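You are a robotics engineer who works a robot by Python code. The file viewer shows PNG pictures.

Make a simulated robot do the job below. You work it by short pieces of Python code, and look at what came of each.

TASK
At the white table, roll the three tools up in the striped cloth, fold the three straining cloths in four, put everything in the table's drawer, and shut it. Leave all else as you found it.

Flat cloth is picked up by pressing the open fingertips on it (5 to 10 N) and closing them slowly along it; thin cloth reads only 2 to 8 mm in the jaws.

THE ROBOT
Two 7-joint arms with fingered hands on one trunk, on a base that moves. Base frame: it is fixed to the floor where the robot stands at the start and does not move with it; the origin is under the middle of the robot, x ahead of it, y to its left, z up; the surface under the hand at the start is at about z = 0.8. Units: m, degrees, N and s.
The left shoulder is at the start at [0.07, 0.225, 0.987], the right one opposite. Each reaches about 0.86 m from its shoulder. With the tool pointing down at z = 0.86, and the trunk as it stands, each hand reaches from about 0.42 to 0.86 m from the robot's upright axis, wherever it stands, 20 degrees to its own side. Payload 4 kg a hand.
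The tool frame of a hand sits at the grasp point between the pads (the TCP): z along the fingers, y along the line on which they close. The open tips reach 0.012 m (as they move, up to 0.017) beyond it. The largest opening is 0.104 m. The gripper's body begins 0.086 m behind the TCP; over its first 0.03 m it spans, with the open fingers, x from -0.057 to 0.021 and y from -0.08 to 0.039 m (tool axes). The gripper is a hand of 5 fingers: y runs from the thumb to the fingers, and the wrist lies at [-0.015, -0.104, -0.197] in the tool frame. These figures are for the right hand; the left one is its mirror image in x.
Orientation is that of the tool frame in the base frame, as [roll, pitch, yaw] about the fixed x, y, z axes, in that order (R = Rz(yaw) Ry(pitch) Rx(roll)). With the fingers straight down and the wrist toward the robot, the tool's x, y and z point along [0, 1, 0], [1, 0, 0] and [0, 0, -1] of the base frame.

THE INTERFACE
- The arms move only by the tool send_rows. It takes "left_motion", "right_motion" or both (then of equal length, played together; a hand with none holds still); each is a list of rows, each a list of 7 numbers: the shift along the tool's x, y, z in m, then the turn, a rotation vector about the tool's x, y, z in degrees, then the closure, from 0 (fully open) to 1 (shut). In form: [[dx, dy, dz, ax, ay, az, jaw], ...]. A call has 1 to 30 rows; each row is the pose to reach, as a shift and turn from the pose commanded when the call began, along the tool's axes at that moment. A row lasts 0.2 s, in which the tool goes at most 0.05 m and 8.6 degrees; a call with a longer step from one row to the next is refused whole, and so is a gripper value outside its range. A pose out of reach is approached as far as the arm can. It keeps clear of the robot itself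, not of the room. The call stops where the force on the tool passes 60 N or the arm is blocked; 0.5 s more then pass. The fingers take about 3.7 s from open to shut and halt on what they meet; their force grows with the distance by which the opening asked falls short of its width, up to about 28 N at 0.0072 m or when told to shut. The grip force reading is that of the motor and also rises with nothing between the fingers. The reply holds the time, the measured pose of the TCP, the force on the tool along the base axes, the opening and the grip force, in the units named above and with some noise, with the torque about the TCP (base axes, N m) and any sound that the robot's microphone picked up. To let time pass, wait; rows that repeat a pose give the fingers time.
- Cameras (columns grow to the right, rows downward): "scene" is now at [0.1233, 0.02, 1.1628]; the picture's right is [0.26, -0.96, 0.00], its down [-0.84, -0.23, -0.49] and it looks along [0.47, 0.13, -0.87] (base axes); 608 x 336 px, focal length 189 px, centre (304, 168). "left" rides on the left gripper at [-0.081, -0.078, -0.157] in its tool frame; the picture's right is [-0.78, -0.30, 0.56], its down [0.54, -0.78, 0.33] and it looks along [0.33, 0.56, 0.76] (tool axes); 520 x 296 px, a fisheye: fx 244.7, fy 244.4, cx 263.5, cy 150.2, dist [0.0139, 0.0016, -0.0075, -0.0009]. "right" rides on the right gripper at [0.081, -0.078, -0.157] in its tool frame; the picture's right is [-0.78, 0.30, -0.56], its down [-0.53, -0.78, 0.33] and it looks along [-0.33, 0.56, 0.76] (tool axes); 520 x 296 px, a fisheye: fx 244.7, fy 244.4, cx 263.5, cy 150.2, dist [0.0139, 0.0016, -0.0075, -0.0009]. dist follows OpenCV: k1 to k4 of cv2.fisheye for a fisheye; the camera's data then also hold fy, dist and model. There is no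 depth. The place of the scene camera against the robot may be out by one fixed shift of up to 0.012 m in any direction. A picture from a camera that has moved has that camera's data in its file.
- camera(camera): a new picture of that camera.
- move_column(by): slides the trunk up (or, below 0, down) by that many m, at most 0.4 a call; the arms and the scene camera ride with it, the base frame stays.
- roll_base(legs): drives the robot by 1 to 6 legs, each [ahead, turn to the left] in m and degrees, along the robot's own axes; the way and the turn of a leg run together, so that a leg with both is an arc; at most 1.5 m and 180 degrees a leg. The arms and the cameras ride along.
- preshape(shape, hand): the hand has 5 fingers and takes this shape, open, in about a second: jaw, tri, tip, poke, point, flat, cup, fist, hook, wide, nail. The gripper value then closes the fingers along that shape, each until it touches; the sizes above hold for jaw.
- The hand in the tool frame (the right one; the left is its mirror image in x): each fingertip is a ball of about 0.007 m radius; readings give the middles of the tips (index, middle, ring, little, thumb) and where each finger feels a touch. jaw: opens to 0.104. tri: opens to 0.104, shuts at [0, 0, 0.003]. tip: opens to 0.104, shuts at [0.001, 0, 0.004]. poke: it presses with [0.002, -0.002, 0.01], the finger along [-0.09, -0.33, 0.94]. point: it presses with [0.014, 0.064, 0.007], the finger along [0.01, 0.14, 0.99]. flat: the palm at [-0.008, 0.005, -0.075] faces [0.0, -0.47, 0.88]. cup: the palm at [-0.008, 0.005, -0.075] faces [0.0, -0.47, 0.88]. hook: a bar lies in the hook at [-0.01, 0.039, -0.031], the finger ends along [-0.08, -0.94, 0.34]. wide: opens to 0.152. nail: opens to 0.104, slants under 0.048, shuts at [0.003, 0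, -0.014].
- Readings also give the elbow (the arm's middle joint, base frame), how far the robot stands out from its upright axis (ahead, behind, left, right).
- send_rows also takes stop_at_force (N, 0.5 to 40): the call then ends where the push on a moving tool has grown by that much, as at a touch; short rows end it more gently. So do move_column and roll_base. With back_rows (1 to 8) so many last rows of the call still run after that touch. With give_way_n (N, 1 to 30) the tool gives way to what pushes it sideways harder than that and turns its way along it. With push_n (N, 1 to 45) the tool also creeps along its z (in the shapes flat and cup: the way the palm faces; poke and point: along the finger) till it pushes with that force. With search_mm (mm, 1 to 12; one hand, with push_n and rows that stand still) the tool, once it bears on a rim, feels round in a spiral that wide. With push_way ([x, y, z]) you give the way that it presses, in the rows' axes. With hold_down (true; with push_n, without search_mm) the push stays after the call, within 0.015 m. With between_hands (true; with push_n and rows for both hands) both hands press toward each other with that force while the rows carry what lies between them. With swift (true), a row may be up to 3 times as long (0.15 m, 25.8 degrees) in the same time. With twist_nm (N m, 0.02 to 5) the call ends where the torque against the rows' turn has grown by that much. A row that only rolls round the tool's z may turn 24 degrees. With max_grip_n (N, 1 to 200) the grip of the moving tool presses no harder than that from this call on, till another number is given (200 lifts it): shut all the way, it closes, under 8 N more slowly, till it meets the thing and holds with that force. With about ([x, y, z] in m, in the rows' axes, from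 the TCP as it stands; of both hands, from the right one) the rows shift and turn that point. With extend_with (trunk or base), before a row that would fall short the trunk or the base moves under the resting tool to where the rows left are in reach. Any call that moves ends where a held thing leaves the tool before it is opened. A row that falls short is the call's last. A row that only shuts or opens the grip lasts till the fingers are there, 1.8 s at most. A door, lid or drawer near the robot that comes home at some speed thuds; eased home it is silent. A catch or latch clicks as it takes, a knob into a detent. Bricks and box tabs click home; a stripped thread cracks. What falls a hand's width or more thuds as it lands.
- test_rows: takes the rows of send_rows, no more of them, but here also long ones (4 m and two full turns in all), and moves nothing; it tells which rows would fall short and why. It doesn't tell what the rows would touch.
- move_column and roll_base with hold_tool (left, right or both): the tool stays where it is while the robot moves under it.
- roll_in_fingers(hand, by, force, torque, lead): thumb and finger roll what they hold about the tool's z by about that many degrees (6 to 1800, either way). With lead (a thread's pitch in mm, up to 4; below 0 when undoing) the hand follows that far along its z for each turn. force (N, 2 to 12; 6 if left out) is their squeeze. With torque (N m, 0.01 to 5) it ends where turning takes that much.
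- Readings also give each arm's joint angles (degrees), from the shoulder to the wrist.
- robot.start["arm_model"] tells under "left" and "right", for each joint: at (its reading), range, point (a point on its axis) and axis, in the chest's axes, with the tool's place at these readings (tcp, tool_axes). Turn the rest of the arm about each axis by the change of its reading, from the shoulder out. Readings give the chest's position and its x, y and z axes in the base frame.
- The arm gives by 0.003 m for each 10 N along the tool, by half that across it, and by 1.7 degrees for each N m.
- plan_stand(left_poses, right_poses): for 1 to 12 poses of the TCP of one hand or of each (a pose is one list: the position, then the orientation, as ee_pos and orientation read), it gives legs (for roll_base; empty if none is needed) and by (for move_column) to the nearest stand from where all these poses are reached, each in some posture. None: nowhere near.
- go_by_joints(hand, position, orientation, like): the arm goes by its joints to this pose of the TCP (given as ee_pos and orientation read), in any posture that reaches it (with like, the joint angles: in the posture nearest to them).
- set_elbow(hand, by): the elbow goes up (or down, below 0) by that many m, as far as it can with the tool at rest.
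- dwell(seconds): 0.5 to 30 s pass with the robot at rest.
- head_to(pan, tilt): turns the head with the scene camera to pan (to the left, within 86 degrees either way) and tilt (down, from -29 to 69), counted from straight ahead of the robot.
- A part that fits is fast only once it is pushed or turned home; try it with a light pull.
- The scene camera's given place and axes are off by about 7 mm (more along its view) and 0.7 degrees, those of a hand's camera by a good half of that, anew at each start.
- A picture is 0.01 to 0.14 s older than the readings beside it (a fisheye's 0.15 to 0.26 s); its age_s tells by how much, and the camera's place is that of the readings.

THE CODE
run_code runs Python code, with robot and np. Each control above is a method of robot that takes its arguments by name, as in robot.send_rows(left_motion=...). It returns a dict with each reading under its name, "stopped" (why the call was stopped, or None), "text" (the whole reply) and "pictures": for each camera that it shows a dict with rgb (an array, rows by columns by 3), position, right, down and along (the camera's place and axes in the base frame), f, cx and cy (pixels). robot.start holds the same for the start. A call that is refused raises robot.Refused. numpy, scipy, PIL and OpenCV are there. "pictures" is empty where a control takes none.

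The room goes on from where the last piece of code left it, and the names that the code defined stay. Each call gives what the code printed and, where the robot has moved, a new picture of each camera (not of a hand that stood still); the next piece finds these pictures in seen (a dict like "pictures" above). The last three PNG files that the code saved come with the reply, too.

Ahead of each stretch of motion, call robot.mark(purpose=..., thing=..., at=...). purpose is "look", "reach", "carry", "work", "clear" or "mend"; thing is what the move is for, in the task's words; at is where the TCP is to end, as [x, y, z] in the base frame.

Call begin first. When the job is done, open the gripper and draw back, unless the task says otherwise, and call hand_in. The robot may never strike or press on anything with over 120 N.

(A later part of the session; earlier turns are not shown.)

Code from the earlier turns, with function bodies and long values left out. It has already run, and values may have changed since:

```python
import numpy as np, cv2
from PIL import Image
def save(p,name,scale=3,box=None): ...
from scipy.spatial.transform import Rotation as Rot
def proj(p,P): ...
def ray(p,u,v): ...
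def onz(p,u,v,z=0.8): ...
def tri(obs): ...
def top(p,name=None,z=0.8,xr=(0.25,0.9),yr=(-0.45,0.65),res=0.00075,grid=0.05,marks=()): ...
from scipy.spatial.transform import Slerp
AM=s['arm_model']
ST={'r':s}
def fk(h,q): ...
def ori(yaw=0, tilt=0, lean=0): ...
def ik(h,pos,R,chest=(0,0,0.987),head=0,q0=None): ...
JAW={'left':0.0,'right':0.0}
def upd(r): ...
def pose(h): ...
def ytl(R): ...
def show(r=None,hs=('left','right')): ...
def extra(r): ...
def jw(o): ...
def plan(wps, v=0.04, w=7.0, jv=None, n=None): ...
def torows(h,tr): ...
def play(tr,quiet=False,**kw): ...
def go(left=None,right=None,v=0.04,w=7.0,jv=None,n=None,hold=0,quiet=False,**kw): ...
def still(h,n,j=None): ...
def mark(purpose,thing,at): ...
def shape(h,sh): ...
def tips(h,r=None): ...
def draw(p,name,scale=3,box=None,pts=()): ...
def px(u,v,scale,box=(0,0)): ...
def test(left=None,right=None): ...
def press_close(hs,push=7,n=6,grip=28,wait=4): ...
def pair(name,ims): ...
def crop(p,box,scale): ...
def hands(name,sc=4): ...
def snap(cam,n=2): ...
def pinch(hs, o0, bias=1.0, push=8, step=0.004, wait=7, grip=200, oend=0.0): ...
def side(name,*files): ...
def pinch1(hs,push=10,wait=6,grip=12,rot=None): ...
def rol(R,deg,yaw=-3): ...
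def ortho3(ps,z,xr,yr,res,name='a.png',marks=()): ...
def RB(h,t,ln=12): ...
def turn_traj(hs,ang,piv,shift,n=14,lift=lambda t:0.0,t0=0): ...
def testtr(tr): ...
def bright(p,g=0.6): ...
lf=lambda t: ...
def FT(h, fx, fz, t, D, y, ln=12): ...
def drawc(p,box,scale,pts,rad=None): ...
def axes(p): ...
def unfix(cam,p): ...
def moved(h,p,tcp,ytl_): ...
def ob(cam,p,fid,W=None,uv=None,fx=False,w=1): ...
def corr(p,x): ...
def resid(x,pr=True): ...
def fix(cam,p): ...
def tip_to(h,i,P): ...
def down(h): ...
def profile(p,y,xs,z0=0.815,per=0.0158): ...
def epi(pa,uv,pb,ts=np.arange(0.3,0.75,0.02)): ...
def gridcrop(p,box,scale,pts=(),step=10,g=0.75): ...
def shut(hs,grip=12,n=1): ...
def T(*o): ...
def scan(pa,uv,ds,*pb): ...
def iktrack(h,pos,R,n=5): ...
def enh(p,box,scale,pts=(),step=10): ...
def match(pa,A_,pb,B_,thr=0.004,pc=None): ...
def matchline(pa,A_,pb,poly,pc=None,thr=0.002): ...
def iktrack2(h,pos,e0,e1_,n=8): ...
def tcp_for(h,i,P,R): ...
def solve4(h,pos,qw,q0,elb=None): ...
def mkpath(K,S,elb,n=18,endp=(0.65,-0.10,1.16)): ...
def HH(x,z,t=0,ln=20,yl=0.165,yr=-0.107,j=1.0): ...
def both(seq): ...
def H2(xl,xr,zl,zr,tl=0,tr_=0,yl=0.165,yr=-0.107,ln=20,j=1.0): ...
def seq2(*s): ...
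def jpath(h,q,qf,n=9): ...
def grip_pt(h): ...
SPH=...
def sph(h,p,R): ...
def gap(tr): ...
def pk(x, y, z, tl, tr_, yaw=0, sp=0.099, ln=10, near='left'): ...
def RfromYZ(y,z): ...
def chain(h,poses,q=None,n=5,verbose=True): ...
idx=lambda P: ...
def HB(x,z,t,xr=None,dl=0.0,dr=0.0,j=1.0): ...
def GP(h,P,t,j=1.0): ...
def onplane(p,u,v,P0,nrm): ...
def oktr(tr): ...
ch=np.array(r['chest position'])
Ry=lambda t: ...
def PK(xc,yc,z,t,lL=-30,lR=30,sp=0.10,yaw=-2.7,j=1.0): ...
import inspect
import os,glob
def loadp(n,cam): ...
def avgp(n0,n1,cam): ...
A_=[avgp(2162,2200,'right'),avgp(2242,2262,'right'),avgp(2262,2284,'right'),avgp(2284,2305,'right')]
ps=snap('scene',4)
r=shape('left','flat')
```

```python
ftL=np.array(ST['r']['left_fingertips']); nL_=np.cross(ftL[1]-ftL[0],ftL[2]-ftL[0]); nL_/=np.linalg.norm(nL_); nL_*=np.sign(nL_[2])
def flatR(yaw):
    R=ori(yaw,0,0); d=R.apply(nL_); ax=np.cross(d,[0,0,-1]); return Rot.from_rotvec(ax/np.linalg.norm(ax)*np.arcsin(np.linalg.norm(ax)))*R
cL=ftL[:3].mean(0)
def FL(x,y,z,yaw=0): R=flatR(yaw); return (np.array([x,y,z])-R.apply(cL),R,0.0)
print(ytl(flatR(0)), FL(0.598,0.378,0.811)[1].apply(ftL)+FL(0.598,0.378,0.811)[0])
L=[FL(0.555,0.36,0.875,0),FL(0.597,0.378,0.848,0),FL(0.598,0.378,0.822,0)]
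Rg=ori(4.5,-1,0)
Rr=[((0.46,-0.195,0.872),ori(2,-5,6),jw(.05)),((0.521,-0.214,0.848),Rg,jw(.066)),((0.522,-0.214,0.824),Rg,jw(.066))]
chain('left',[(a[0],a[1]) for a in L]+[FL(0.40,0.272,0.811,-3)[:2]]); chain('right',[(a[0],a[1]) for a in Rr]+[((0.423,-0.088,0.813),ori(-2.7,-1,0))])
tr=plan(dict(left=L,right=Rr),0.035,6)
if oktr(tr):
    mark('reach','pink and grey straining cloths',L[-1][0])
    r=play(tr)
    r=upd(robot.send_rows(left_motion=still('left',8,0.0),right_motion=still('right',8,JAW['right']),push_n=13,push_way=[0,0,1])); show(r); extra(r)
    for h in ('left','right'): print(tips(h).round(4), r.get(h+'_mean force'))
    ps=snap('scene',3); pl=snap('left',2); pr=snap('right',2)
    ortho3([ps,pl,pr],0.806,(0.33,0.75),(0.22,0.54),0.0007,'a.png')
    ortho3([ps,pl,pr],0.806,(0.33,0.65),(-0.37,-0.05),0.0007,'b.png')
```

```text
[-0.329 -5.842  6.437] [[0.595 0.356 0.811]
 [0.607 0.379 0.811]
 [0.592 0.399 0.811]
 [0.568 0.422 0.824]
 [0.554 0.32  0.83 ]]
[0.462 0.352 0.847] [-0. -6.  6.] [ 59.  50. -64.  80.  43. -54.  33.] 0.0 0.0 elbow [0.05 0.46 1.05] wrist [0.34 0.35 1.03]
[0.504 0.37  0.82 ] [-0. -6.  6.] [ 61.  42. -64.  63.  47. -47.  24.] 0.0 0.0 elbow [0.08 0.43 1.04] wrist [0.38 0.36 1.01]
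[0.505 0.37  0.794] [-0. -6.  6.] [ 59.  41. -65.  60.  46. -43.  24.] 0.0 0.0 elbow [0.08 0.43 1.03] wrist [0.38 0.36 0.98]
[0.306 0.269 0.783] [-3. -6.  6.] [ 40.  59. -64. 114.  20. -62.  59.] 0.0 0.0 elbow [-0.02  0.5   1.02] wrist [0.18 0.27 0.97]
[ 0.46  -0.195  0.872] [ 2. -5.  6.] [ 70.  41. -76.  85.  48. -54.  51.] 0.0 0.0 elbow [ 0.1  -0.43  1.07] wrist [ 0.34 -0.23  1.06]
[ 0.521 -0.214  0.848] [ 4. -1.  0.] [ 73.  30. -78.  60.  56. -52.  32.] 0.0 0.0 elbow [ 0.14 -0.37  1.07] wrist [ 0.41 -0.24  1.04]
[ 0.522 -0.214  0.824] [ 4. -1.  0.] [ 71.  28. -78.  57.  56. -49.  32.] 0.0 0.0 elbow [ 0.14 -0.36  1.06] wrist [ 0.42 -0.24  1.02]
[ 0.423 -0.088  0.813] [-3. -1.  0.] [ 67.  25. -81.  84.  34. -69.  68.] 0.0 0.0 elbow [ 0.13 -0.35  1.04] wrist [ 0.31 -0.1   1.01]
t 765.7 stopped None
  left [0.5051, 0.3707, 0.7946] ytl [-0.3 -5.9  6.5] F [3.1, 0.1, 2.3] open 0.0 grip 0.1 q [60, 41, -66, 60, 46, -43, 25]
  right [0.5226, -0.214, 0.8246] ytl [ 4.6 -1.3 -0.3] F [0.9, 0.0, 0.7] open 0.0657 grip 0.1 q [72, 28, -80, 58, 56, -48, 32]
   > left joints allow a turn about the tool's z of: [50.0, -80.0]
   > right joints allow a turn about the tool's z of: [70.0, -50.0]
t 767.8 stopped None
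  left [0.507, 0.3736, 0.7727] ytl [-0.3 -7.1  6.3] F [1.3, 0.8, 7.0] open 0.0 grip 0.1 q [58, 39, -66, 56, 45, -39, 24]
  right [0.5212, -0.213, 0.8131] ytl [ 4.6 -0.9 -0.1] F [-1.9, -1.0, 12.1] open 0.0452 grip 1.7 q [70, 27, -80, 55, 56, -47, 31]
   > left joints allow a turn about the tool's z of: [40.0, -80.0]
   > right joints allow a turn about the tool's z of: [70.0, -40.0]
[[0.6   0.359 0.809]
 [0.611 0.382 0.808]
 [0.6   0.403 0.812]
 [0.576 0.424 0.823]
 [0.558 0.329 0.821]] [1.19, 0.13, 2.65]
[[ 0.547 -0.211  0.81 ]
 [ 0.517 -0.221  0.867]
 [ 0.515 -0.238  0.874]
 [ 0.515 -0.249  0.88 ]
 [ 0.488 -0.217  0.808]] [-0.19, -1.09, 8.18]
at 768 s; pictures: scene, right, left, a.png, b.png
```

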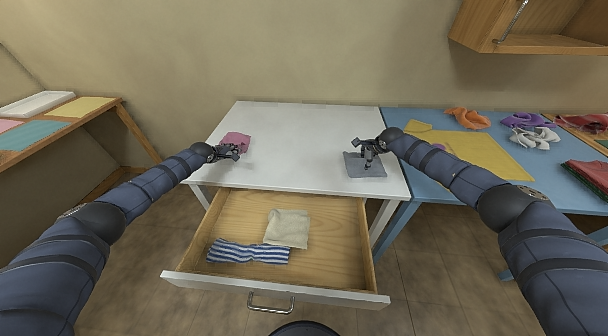

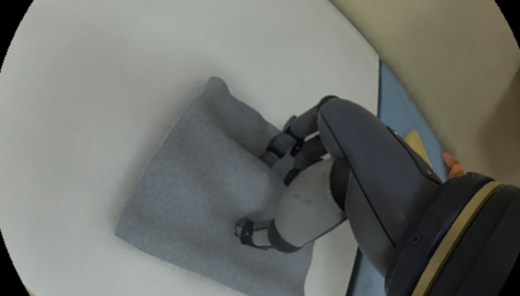

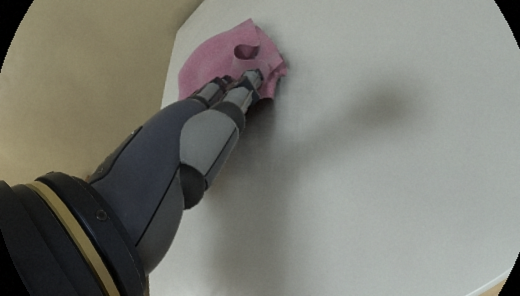

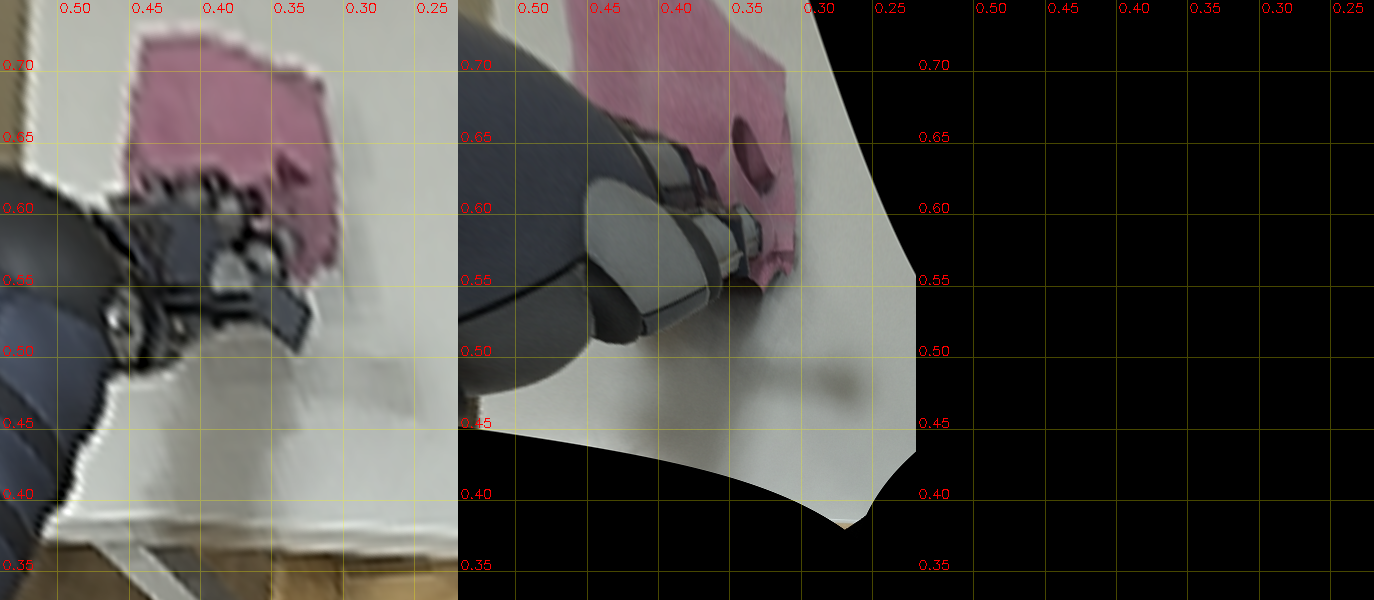

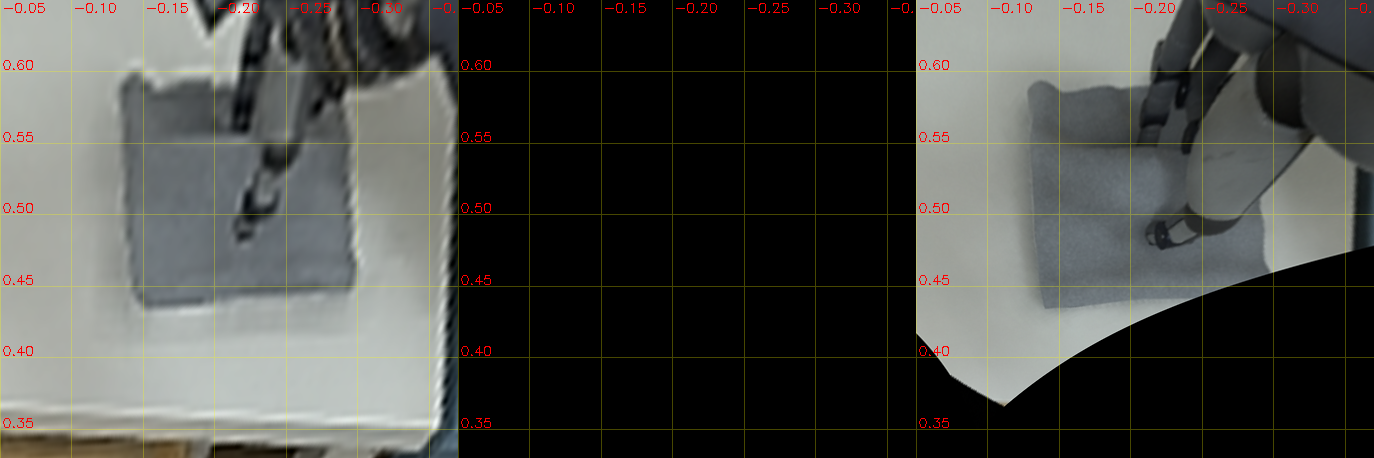

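```python
pL0,RL0=pose('left'); pR0,RR0=pose('right')
dL=np.array([-0.198,-0.106,0]); dR=np.array([-0.099,0.125,0])
ps0,pl0,pr0=ps,pl,pr
mark('carry','pink and grey straining cloths',pL0+dL)
r=go(left=[(pL0+dL*0.11,RL0,0.0)],right=[(pR0+dR*0.14,RR0,JAW['right'])],v=0.006,n=5)
for h in ('left','right'): print(tips(h).round(4))
ps=snap('scene',3); pl=snap('left',2); pr=snap('right',2)
ortho3([ps0,ps,pl0,pl],0.806,(0.48,0.75),(0.26,0.50),0.00065,'a.png')
ortho3([ps0,ps,pr0,pr],0.806,(0.39,0.63),(-0.32,-0.08),0.00065,'b.png')
```

```text
t 769.3 stopped None
  left [0.4865, 0.362, 0.774] ytl [-0.2 -7.2  6.2] F [1.9, 3.6, 5.2] open 0.096 grip 0.1 q [55, 43, -65, 65, 40, -42, 31]
  right [0.5098, -0.198, 0.8133] ytl [ 4.7 -1.3 -0.3] F [1.3, -4.0, 13.1] open 0.037 grip 0.5 q [70, 28, -80, 60, 52, -49, 36]
   > left joints allow a turn about the tool's z of: [60.0, -90.0]
   > right joints allow a turn about the tool's z of: [70.0, -50.0]
[[0.579 0.348 0.808]
 [0.589 0.371 0.808]
 [0.579 0.392 0.813]
 [0.555 0.412 0.825]
 [0.538 0.318 0.823]]
[[ 0.535 -0.197  0.81 ]
 [ 0.506 -0.207  0.862]
 [ 0.503 -0.223  0.87 ]
 [ 0.503 -0.234  0.876]
 [ 0.484 -0.205  0.81 ]]
at 770 s; pictures: scene, right, left, a.png, b.png
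```

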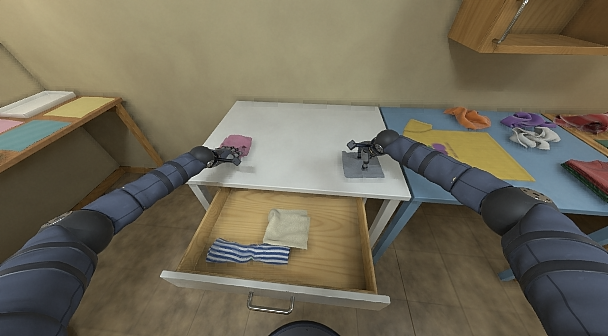

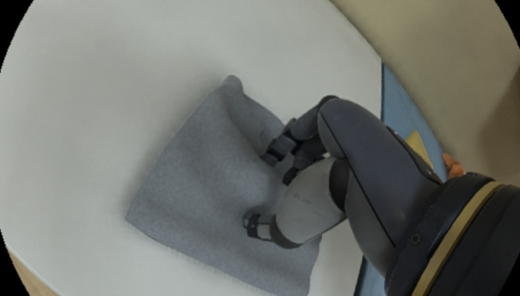

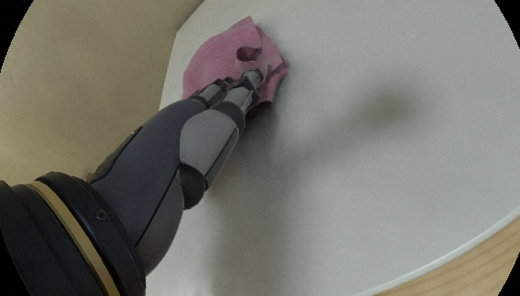

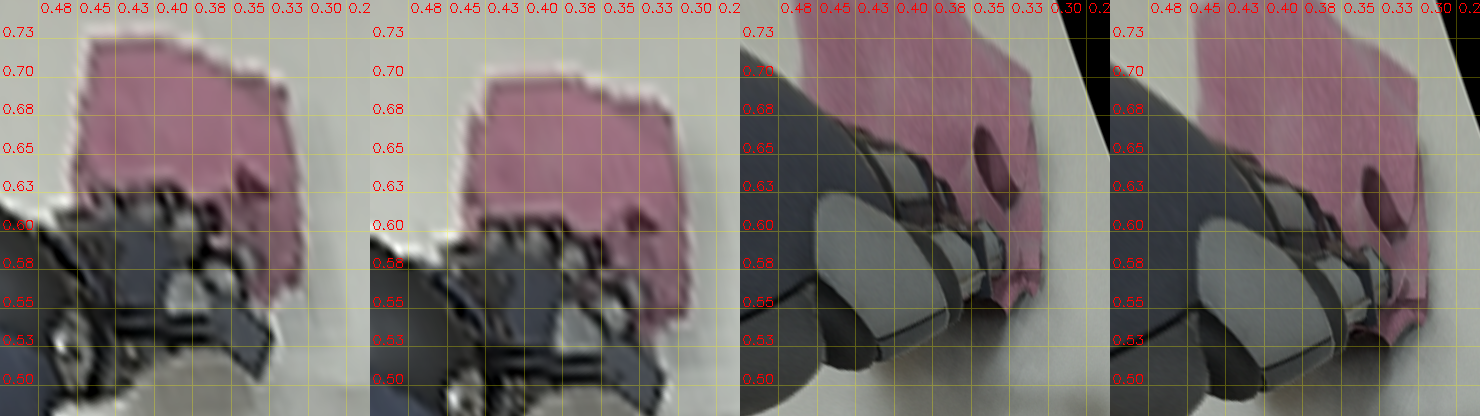

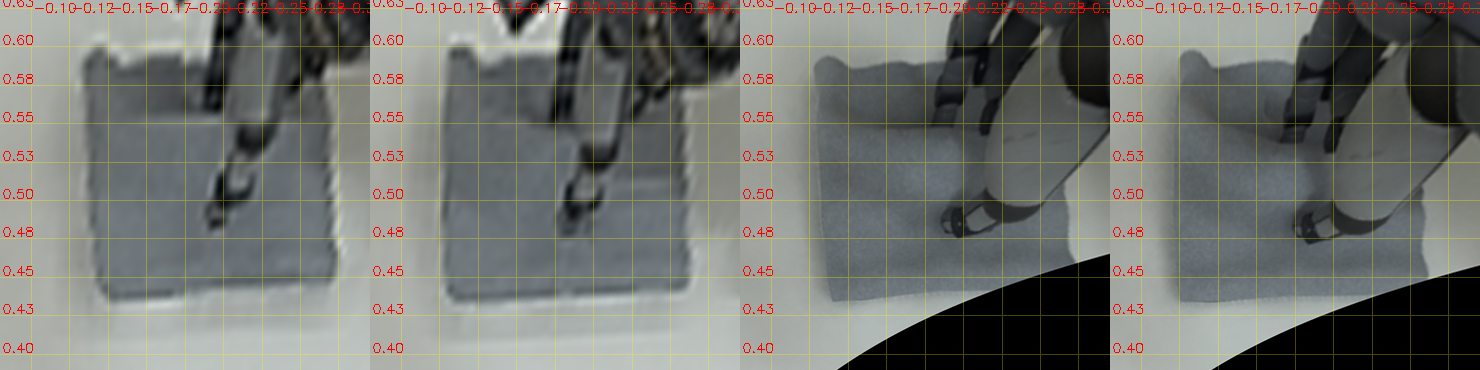

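```python
mir=np.array([-1,1,1])
def flatRr(yaw):
    R=ori(yaw,0,0); d=R.apply(nL_*mir); ax=np.cross(d,[0,0,-1]); return Rot.from_rotvec(ax/np.linalg.norm(ax)*np.arcsin(np.linalg.norm(ax)))*R
def FR(x,y,z,yaw=0): R=flatRr(yaw); return (np.array([x,y,z])-R.apply(cL*mir),R,0.0)
pL,RL=pose('left'); pR,RR=pose('right')
cT=tips('left')[:3].mean(0); print(cT)
def movedL(d,yaw):
    Rz=Rot.from_euler('z',yaw,degrees=True); return (cT+np.array(d)+Rz.apply(pL-cT),Rz*RL,0.0)
d=np.array([-0.175,-0.095,0])
L=[movedL(d*0.25,-0.5),movedL(d*0.5,-1),movedL(d,-2)]
g=FR(0.487,-0.202,0.875,3); print(g[0])
Rr=[(pR+[0,0,0.02],RR,JAW['right']),(pR+[-0.02,0,0.045],RR,JAW['right']),(g[0],g[1],JAW['right'])]
tr=plan(dict(left=L,right=Rr),0.014,4)
print(len(tr['left']))
if oktr(tr):
    mark('carry','pink straining cloth',L[-1][0])
    r=play(tr)
    print(tips('left').round(4))
    ps=snap('scene',3); pl=snap('left',2); pr=snap('right',2)
    ortho3([ps,pl,pr],0.806,(0.30,0.58),(0.14,0.42),0.0006,'a.png')
    ortho3([ps,pr],0.806,(0.36,0.63),(-0.32,-0.08),0.0005,'b.png')
```

```text
[0.582 0.37  0.81 ]
[ 0.393 -0.199  0.847]
17
t 773.9 stopped None
  left [0.312, 0.2708, 0.7744] ytl [-1.9 -7.   6.5] F [2.4, 3.3, 3.9] open 0.096 grip 0.1 q [38, 58, -64, 112, 17, -61, 61]
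  right [0.3926, -0.198, 0.8388] ytl [ 3.1 -5.9 -6.3] F [1.2, -0.3, 0.9] open 0.07 grip 0.0 q [66, 44, -82, 101, 31, -66, 62]
   > left joints allow a turn about the tool's z of: [220.0, -120.0]
   > right joints allow a turn about the tool's z of: [140.0, -190.0]
[[0.404 0.253 0.809]
 [0.415 0.275 0.808]
 [0.405 0.297 0.814]
 [0.383 0.319 0.825]
 [0.362 0.225 0.823]]
at 774 s; pictures: scene, right, left, a.png, b.png
```

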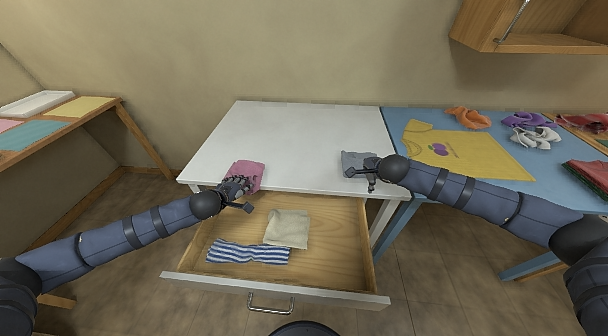

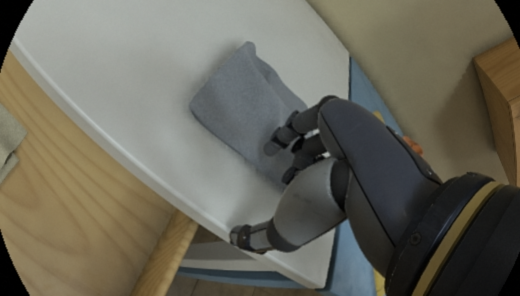

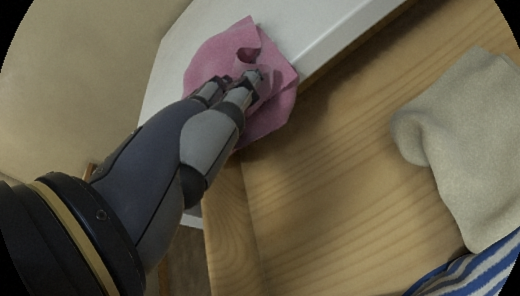

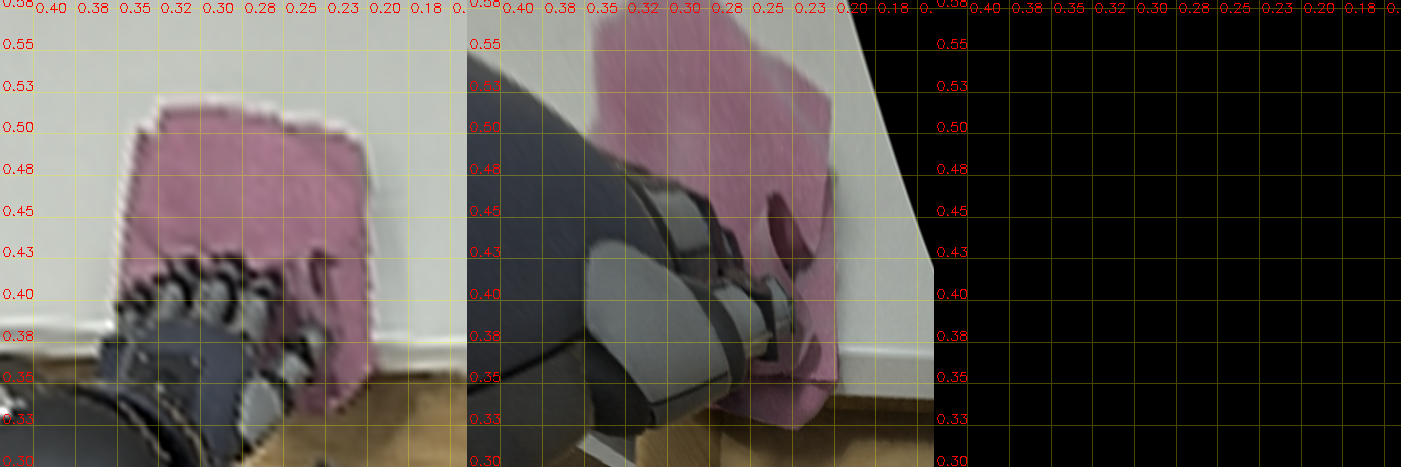

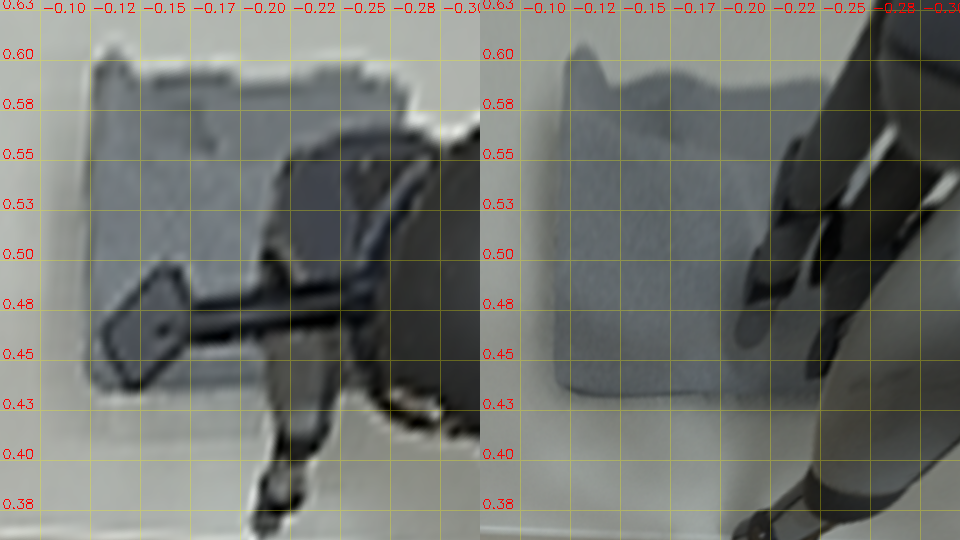

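```python
mark('reach','grey straining cloth',[0.393,-0.195,0.773])
r=shape('right','flat'); print(tips('right').round(3))
a=FR(0.487,-0.197,0.83,1); b=FR(0.487,-0.197,0.80,1); c=FR(0.487,-0.197,0.8005,1)
b=(np.array([b[0][0],b[0][1],0.7735]),b[1],0.0)
r=go(right=[a,b],v=0.016,hold=1)
print(tips('right').round(4))
pR,RR=pose('right'); cR=tips('right')[:3].mean(0)
def movedR(d,yaw):
    Rz=Rot.from_euler('z',yaw,degrees=True); return (cR+np.array(d)+Rz.apply(pR-cR),Rz*RR,0.0)
if tips('right')[:3,2].min()<0.8115 and r['right_wrist_force'][2]>3:
    d=np.array([-0.101,0.109,0])
    tr=plan(dict(right=[movedR(d,-3)]),0.014,4)
    if oktr(tr):
        mark('carry','grey straining cloth',tr['right'][-1][0]); r=play(tr); print(tips('right').round(4))
ps=snap('scene',3); pl=snap('left',2); pr=snap('right',2)
ortho3([ps,pr],0.806,(0.30,0.58),(-0.22,0.04),0.0005,'b.png')
```

```text
[[ 0.483 -0.178  0.869]
 [ 0.494 -0.201  0.868]
 [ 0.485 -0.223  0.871]
 [ 0.458 -0.247  0.88 ]
 [ 0.439 -0.143  0.885]]
t 776.8 stopped None
  right [0.393, -0.1905, 0.7745] ytl [ 1.5 -6.4 -6.3] F [1.0, 0.1, 3.7] open 0.0 grip 0.0 q [61, 41, -84, 95, 23, -62, 68]
   > right joints allow a turn about the tool's z of: [140.0, -140.0]
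[[ 0.486 -0.173  0.809]
 [ 0.497 -0.197  0.808]
 [ 0.488 -0.218  0.812]
 [ 0.465 -0.239  0.824]
 [ 0.443 -0.144  0.823]]
t 779.9 stopped None
  right [0.294, -0.0778, 0.776] ytl [-1.6 -6.5 -6.4] F [2.0, -1.7, 3.6] open 0.0 grip 0.0 q [56, 29, -88, 109, 14, -87, 83]
   > right joints allow a turn about the tool's z of: [90.0, -240.0]
[[ 0.388 -0.066  0.81 ]
 [ 0.397 -0.09   0.808]
 [ 0.387 -0.111  0.814]
 [ 0.363 -0.13   0.826]
 [ 0.347 -0.034  0.825]]
at 780 s; pictures: scene, right, b.png
```

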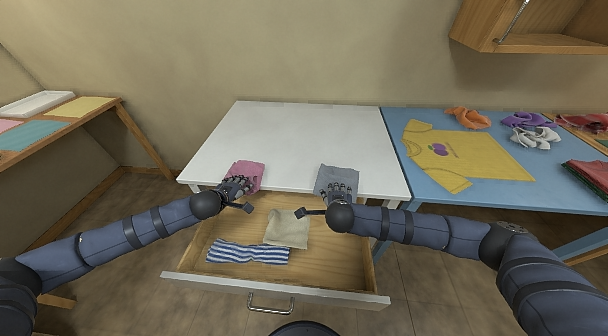

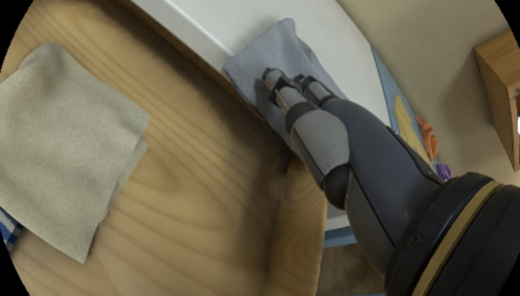

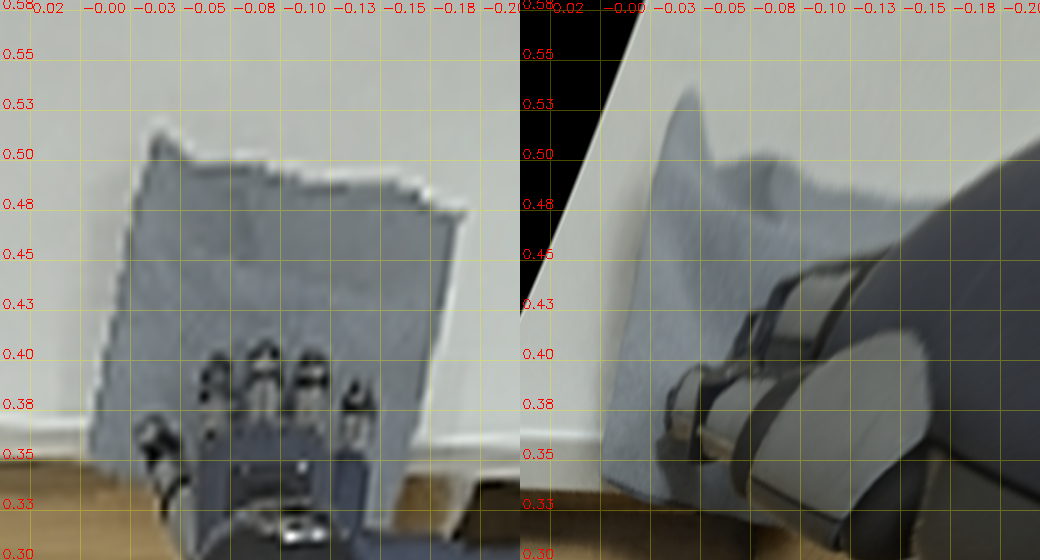

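```python
pR,RR=pose('right'); cR=tips('right')[:3].mean(0)
print(np.array(AM['right']['range']))
tr=plan(dict(right=[movedR([-0.002,0,-0.003],10)]),0.01,2.5)
if oktr(tr):
    mark('carry','grey straining cloth',tr['right'][-1][0]); r=play(tr); print(tips('right').round(4))
ps=snap('scene',3); pr=snap('right',2)
ortho3([ps,pr],0.806,(0.30,0.58),(-0.22,0.04),0.0005,'b.png')
```

```text
[[ -66.  170.]
 [ -23.  147.]
 [-147.  147.]
 [   2.  144.]
 [-164.  164.]
 [-115.  115.]
 [-172.  172.]]
t 781.7 stopped None
  right [0.2912, -0.0938, 0.7743] ytl [ 8.3 -6.9 -6.4] F [-0.2, 0.0, 6.0] open 0.096 grip 0.1 q [57, 36, -89, 112, 14, -76, 76]
   > right joints allow a turn about the tool's z of: [100.0, -230.0]
[[ 0.381 -0.066  0.81 ]
 [ 0.395 -0.087  0.809]
 [ 0.388 -0.11   0.813]
 [ 0.368 -0.134  0.825]
 [ 0.335 -0.042  0.823]]
at 782 s; pictures: scene, right, left, b.png
```

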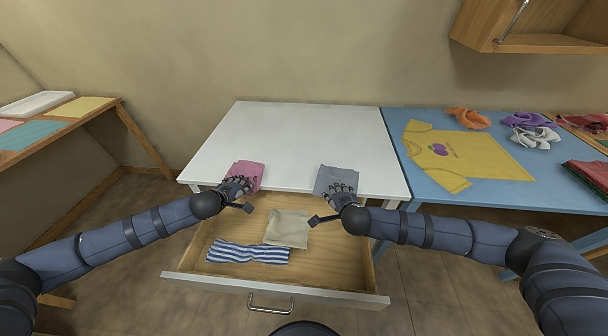

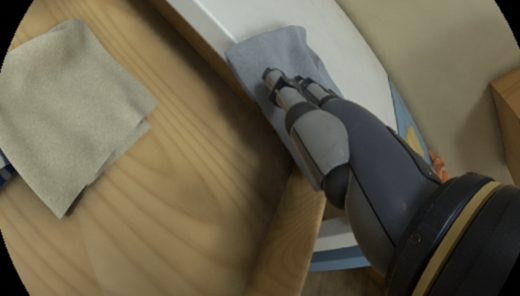

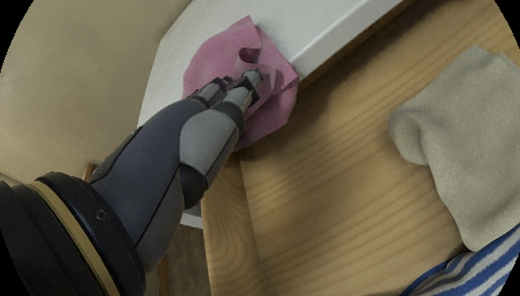

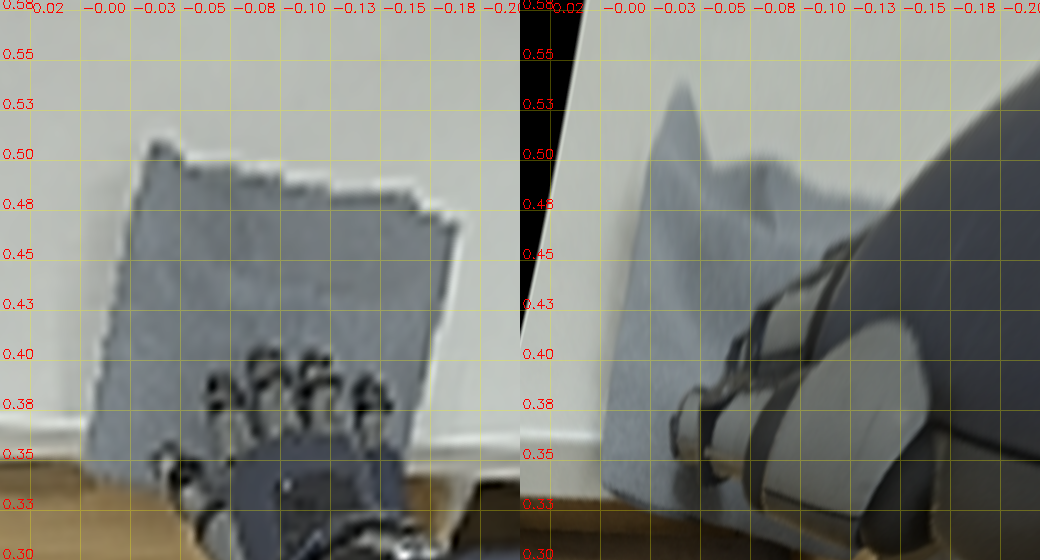

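```python
RzT=Rot.from_euler('z',-2.7,degrees=True)
def toT(P): return RzT.inv().apply(P)
print(toT([0.369,0,0]),toT([0.25,-0.191,0]),toT([0.25,0.377,0]),toT([0.077,0.1,0]),toT([0.056,0.1,0]))
BOX={'top':([0.3686,-0.34,0.778],[0.95,0.56,0.8005]),'floor':([0.06,-0.19,0.67],[0.5,0.40,0.685]),
     'rwall':([0.06,-0.191,0.67],[0.5,-0.179,0.757]),'lwall':([0.06,0.388,0.67],[0.5,0.40,0.757]),'front':([0.045,-0.215,0.66],[0.070,0.43,0.776])}
SP2=np.array([[0.081,-0.078,-0.157,0.035],[0.09,-0.09,-0.175,0.035],[-0.015,-0.104,-0.197,0.05],[-0.018,-0.065,-0.15,0.042],[-0.018,-0.03,-0.115,0.042],[-0.018,0.005,-0.085,0.038],[0.005,0.045,-0.04,0.013],[0,-0.05,-0.06,0.02],[-0.04,0.03,-0.06,0.018],[-0.037,-0.008,-0.062,0.008],[-0.01,0.025,-0.04,0.011]])
def clr(h,seq,q=None):
    q=np.array(ST['r'][h+'_joint angles'],float) if q is None else q; p0,Ra=pose(h)
    for P,R,j in seq:
        sl=Slerp([0,1],Rot.concatenate([Ra,R]))
        for f in (0.25,0.5,0.75,1): q,e1,e2,pts=ik(h,p0+(P-p0)*f,sl(f),chest=ch,q0=q)
        p0,Ra=P,R
        o=(1-j)*0.052+0.007
        S_=np.vstack([SP2,[0,o,0.004,0.007],[0,-o,0.003,0.007]])
        C_=R.apply(S_[:,:3]*([1,1,1] if h=='right' else [-1,1,1]))+P; r_=S_[:,3]
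        fa=np.array([pts[5]+(pts[3]-pts[5])*f for f in np.linspace(0.1,1,8)])
        C_=toT(np.vstack([C_,fa])); r_=np.r_[r_,[0.048]*8]
        out={}
        for k,(a,b) in BOX.items():
            d=np.linalg.norm(C_-np.clip(C_,a,b),axis=1)-r_
            if d.min()<0.03: out[k]=(round(float(d.min()),3),int(d.argmin()))
        print(h[0],P.round(3),q.round().astype(int),'err',round(e1,1),'wr',pts[5].round(2),out)
    return q
def seqP(y,lL,lR,sp,xe,xd,zd=0.712,yaw=-2.7,yd=None):
    yd=y if yd is None else yd; k=dict(lL=lL,lR=lR)
    return [PK(xe-0.085,y,0.885,-30,sp=sp+0.06,yaw=yaw,j=jw(.05),**k),PK(xe-0.063,y,0.812,-44,sp=sp,yaw=yaw,j=jw(.056),**k),PK(xe,y,0.805,-44,sp=sp,yaw=yaw,j=jw(.056),**k),
            PK(xe-0.004,y,0.813,-44,sp=sp,yaw=yaw,**k),PK(0.342,yd,0.945,-10,sp=sp,**k),PK(0.352,yd,0.845,0,sp=sp,**k),PK(0.268,yd,0.76,-10,sp=sp,**k),PK(xd,yd,zd,-8,sp=sp,**k)]
for args in ((0.272,-3,43,0.095,0.378,0.235),(0.265,-10,40,0.095,0.378,0.235),(-0.075,-43,3,0.095,0.358,0.21),(-0.07,-40,10,0.095,0.358,0.21)):
    S=seqP(*args); print(args,gap(seq2(*S))); clr('left',[s[0] for s in S]); clr('right',[s[1] for s in S])
```

```text
[0.369 0.017 0.   ] [ 0.259 -0.179  0.   ] [0.232 0.388 0.   ] [0.072 0.104 0.   ] [0.051 0.103 0.   ]
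(0.272, -3, 43, 0.095, 0.378, 0.235) [ 0.056 -0.003 -0.003 -0.003 -0.003 -0.003 -0.003 -0.003]
l [0.295 0.35  0.888] [ 27  87 -56 124 -11 -32  98] err 0.0 wr [0.11 0.38 1.01] {}
l [0.314 0.32  0.815] [ 15  70 -56 111 -56 -40 123] err 0.0 wr [0.1  0.36 0.88] {}
l [0.377 0.32  0.808] [ 23  62 -56 100 -52 -32 119] err 0.0 wr [0.17 0.36 0.88] {'top': (0.022, 11)}
l [0.373 0.32  0.816] [ 23  63 -56 102 -51 -33 118] err 0.0 wr [0.16 0.36 0.88] {'top': (0.009, 12)}
l [0.344 0.32  0.949] [ 65  73 -67 115  53 -54  47] err 0.0 wr [0.21 0.35 1.12] {}
l [0.354 0.32  0.849] [ 61  65 -72 102  54 -52  43] err 0.0 wr [0.25 0.35 1.05] {}
l [0.27  0.32  0.764] [ 37  74 -72 115  13 -37  75] err 0.0 wr [0.13 0.35 0.94] {}
l [0.237 0.32  0.716] [ 30  73 -73 113   3 -36  82] err 0.0 wr [0.11 0.35 0.9 ] {'floor': (0.02, 12), 'lwall': (0.007, 8)}
r [0.288 0.192 0.888] [ 45   8 -81 100 -25 -57 110] err 0.0 wr [0.12 0.05 0.95] {}
r [0.311 0.222 0.814] [ 40   1 -87  77 -57 -49 132] err 0.0 wr [0.14 0.08 0.84] {}
r [0.374 0.222 0.807] [ 45  -3 -86  63 -61 -42 142] err 0.0 wr [0.2  0.08 0.83] {'top': (0.021, 5)}
r [0.37  0.222 0.815] [ 45  -2 -86  65 -59 -42 139] err 0.0 wr [0.19 0.08 0.84] {'top': (0.009, 12)}
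r [0.339 0.222 0.948] [ 65   3 -78  90  15 -60 107] err 0.0 wr [0.21 0.08 1.06] {}
r [0.35  0.222 0.848] [ 59   1 -81  78  20 -49 106] err 0.0 wr [0.24 0.08 0.98] {}
r [0.265 0.222 0.763] [ 42   3 -86  84 -14 -50 119] err 0.0 wr [0.13 0.08 0.88] {}
r [0.232 0.222 0.715] [ 37   2 -88  81 -20 -48 123] err 0.0 wr [0.1  0.08 0.83] {'floor': (0.02, 12), 'front': (0.014, 2)}
(0.265, -10, 40, 0.095, 0.378, 0.235) [0.07  0.011 0.011 0.011 0.011 0.011 0.011 0.011]
l [0.295 0.343 0.888] [ 24  88 -54 121 -17 -23 108] err 0.0 wr [0.11 0.4  1.  ] {}
l [0.315 0.313 0.815] [ 12  70 -52 109 -65 -33 136] err 0.0 wr [0.11 0.37 0.88] {}
l [0.378 0.313 0.808] [ 20  61 -52  98 -63 -24 133] err 0.0 wr [0.17 0.37 0.87] {'top': (0.022, 11)}
l [0.374 0.313 0.816] [ 20  63 -52  99 -61 -25 132] err 0.0 wr [0.17 0.37 0.88] {'top': (0.009, 12)}
l [0.344 0.313 0.949] [ 72  75 -76 113  60 -46  47] err 0.0 wr [0.21 0.37 1.12] {}
l [0.354 0.313 0.849] [ 67  67 -81 100  63 -44  42] err 0.0 wr [0.25 0.37 1.04] {}
l [0.27  0.313 0.764] [ 41  75 -77 113  15 -28  79] err 0.0 wr [0.14 0.37 0.93] {}
l [0.237 0.313 0.716] [ 32  74 -76 111   3 -27  88] err 0.0 wr [0.11 0.37 0.89] {'floor': (0.02, 12), 'lwall': (0.002, 8)}
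r [0.288 0.185 0.888] [ 46   8 -82 102 -23 -61 108] err 0.0 wr [0.12 0.05 0.96] {}
r [0.311 0.215 0.814] [ 41   1 -89  78 -54 -53 128] err 0.0 wr [0.13 0.09 0.84] {}
r [0.374 0.215 0.807] [ 46  -2 -88  65 -56 -45 137] err 0.0 wr [0.19 0.09 0.84] {'top': (0.022, 11)}
r [0.37  0.215 0.815] [ 46  -2 -87  67 -54 -46 134] err 0.0 wr [0.19 0.09 0.84] {'top': (0.008, 12)}
r [0.339 0.215 0.948] [ 65   2 -77  91  16 -63 104] err 0.0 wr [0.21 0.08 1.07] {}
r [0.35  0.215 0.848] [ 59   1 -79  78  21 -52 102] err 0.0 wr [0.24 0.08 0.99] {}
r [0.265 0.215 0.763] [ 43   3 -86  85 -11 -53 116] err 0.0 wr [0.13 0.08 0.88] {}
r [0.232 0.215 0.715] [ 37   2 -88  83 -17 -51 120] err 0.0 wr [0.1  0.08 0.84] {'floor': (0.02, 12), 'front': (0.021, 2)}
(-0.075, -43, 3, 0.095, 0.358, 0.21) [ 0.056 -0.003 -0.003 -0.003 -0.003 -0.003 -0.003 -0.003]
l [0.275 0.005 0.888] [ 21  38 -51 121  -6 -32  83] err 0.0 wr [0.12 0.16 0.95] {}
l [ 0.295 -0.025  0.814] [  4  19 -38 101 -31  -5  78] err 0.0 wr [0.13 0.13 0.84] {'front': (0.015, 14)}
l [ 0.358 -0.025  0.807] [ 14  16 -38  89 -29  -1  79] err 0.0 wr [0.2  0.13 0.83] {'top': (0.021, 8), 'front': (0.016, 16)}
l [ 0.354 -0.025  0.815] [ 14  17 -39  91 -28  -2  80] err 0.0 wr [0.19 0.13 0.84] {'top': (0.012, 11), 'front': (0.02, 16)}
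l [ 0.344 -0.025  0.948] [ 50  33 -58 111  34 -51  79] err 0.0 wr [0.22 0.13 1.06] {}
l [ 0.354 -0.025  0.848] [ 47  30 -62  97  40 -43  74] err 0.0 wr [0.26 0.13 0.98] {}
l [ 0.27  -0.025  0.763] [ 22  31 -58 105   8 -33  80] err 0.0 wr [0.15 0.13 0.88] {}
l [ 0.212 -0.025  0.715] [ 11  30 -56 106  -1 -30  82] err 0.0 wr [0.1  0.13 0.83] {'floor': (0.02, 12), 'front': (0.011, 2)}
r [ 0.267 -0.153  0.888] [ 53  52 -86 136 -11 -83  92] err 0.0 wr [ 0.08 -0.17  1.01] {}
r [ 0.29  -0.123  0.815] [ 43  42 -94 118 -41 -81 104] err 0.0 wr [ 0.08 -0.14  0.88] {}
r [ 0.353 -0.123  0.808] [ 48  39 -92 107 -36 -73 106] err 0.0 wr [ 0.14 -0.14  0.88] {'top': (0.022, 11)}
r [ 0.349 -0.123  0.816] [ 48  40 -92 109 -36 -74 105] err 0.0 wr [ 0.14 -0.14  0.88] {'top': (0.012, 11)}
r [ 0.339 -0.123  0.949] [ 72  42 -75 119  35 -84  77] err 0.0 wr [ 0.2  -0.14  1.12] {}
r [ 0.35  -0.123  0.849] [ 65  39 -79 106  36 -75  73] err 0.0 wr [ 0.24 -0.14  1.05] {}
r [ 0.265 -0.123  0.764] [ 50  43 -87 119   4 -75  91] err 0.0 wr [ 0.13 -0.14  0.94] {}
r [ 0.207 -0.123  0.716] [ 42  44 -92 120  -4 -76  96] err 0.0 wr [ 0.08 -0.14  0.9 ] {'floor': (0.02, 12), 'rwall': (0.013, 8)}
(-0.07, -40, 10, 0.095, 0.358, 0.21) [0.07  0.011 0.011 0.011 0.011 0.011 0.011 0.011]
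l [0.275 0.01  0.888] [ 22  39 -53 123  -7 -36  84] err 0.0 wr [0.12 0.16 0.96] {}
l [ 0.295 -0.02   0.814] [  4  20 -38 103 -36  -8  82] err 0.0 wr [0.13 0.13 0.84] {'front': (0.019, 14)}
l [ 0.358 -0.02   0.807] [ 13  17 -39  91 -34  -4  83] err 0.0 wr [0.19 0.13 0.84] {'top': (0.022, 11), 'front': (0.018, 16)}
l [ 0.354 -0.02   0.815] [ 14  18 -40  93 -34  -6  84] err 0.0 wr [0.19 0.13 0.84] {'top': (0.012, 11), 'front': (0.024, 16)}
l [ 0.344 -0.02   0.948] [ 51  32 -58 111  34 -54  78] err 0.0 wr [0.22 0.12 1.07] {}
l [ 0.354 -0.02   0.848] [ 47  30 -62  98  39 -47  73] err 0.0 wr [0.26 0.12 0.99] {}
l [ 0.27  -0.02   0.763] [ 23  31 -59 106   7 -36  80] err 0.0 wr [0.15 0.12 0.88] {}
l [ 0.212 -0.02   0.715] [ 12  31 -58 107  -2 -33  83] err 0.0 wr [0.1  0.12 0.84] {'floor': (0.02, 12), 'front': (0.017, 2)}
r [ 0.267 -0.148  0.888] [ 51  56 -84 136 -12 -74  96] err 0.0 wr [ 0.08 -0.19  1.  ] {}
r [ 0.29  -0.118  0.815] [ 40  45 -91 118 -44 -72 109] err 0.0 wr [ 0.08 -0.16  0.88] {}
r [ 0.353 -0.118  0.808] [ 45  42 -88 107 -40 -64 111] err 0.0 wr [ 0.14 -0.16  0.87] {'top': (0.022, 11)}
r [ 0.349 -0.118  0.816] [ 45  43 -88 109 -39 -65 110] err 0.0 wr [ 0.14 -0.16  0.88] {'top': (0.012, 11)}
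r [ 0.339 -0.118  0.949] [ 72  46 -76 119  36 -76  80] err 0.0 wr [ 0.2  -0.16  1.12] {}
r [ 0.35  -0.118  0.849] [ 66  42 -80 107  39 -67  77] err 0.0 wr [ 0.24 -0.16  1.04] {}
r [ 0.265 -0.118  0.764] [ 48  46 -87 119   4 -67  94] err 0.0 wr [ 0.13 -0.16  0.93] {}
r [ 0.207 -0.118  0.716] [ 40  47 -90 121  -6 -68 100] err 0.0 wr [ 0.07 -0.16  0.89] {'floor': (0.02, 12), 'rwall': (0.008, 8)}
at 782 s; pictures: none, as the robot has not moved
```

```python
pL,RL=pose('left'); pR,RR=pose('right')
kP=dict(lL=-9,lR=41)
A=PK(0.285,0.272,0.875,-32,sp=0.17,j=0.0,**kP)
L=[(pL+[0,0,0.035],RL,0.0),(pL+[-0.01,0.02,0.075],RL,0.0),A[0]]
Rr=[(pR+[0,0,0.035],RR,0.0),(pR+[-0.005,0.04,0.08],RR,0.0),A[1]]
tr=plan(dict(left=L,right=Rr),0.035,6)
print(len(tr['left']),gap(tr))
if oktr(tr):
    mark('reach','pink straining cloth',A[0][0]); r=play(tr)
    shape('left','tip'); r=shape('right','tip'); show(r)
    ps=snap('scene',4); pl=snap('left',3); pr=snap('right',3)
    ortho3([ps,pl,pr],0.803,(0.28,0.56),(0.14,0.42),0.00055,'a.png')
    save(pl,'l.png',2.5); save(pr,'r.png',2.5)
```

```text
14 [0.099 0.099 0.092 0.079 0.085 0.091 0.096 0.099 0.101 0.1   0.097 0.092 0.087 0.085]
t 785.1 stopped None
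  left [0.2888, 0.3586, 0.8757] ytl [ -2.7 -31.2  -9.2] F [1.0, 0.7, 1.9] open 0.0 grip 0.1 q [20, 89, -54, 120, -31, -24, 120]
  right [0.2796, 0.1851, 0.8738] ytl [ -2.2 -30.9  40.7] F [0.4, -0.5, -1.5] open 0.096 grip 0.1 q [45, 9, -85, 101, -27, -60, 112]
   > left joints allow a turn about the tool's z of: [10.0, -140.0]
   > right joints allow a turn about the tool's z of: [50.0, -330.0]
t 786.9 stopped None
  left [0.2886, 0.3587, 0.8756] ytl [ -2.7 -31.1  -9.2] F [1.1, 0.8, 2.0] open 0.1007 grip 0.1 q [20, 89, -54, 120, -31, -24, 120]
  right [0.2792, 0.185, 0.8739] ytl [ -2.2 -31.   40.6] F [0.3, -0.6, -1.6] open 0.099 grip 0.0 q [45, 9, -85, 101, -27, -60, 112]
at 787 s; pictures: scene, right, left, a.png, l.png, r.png
```

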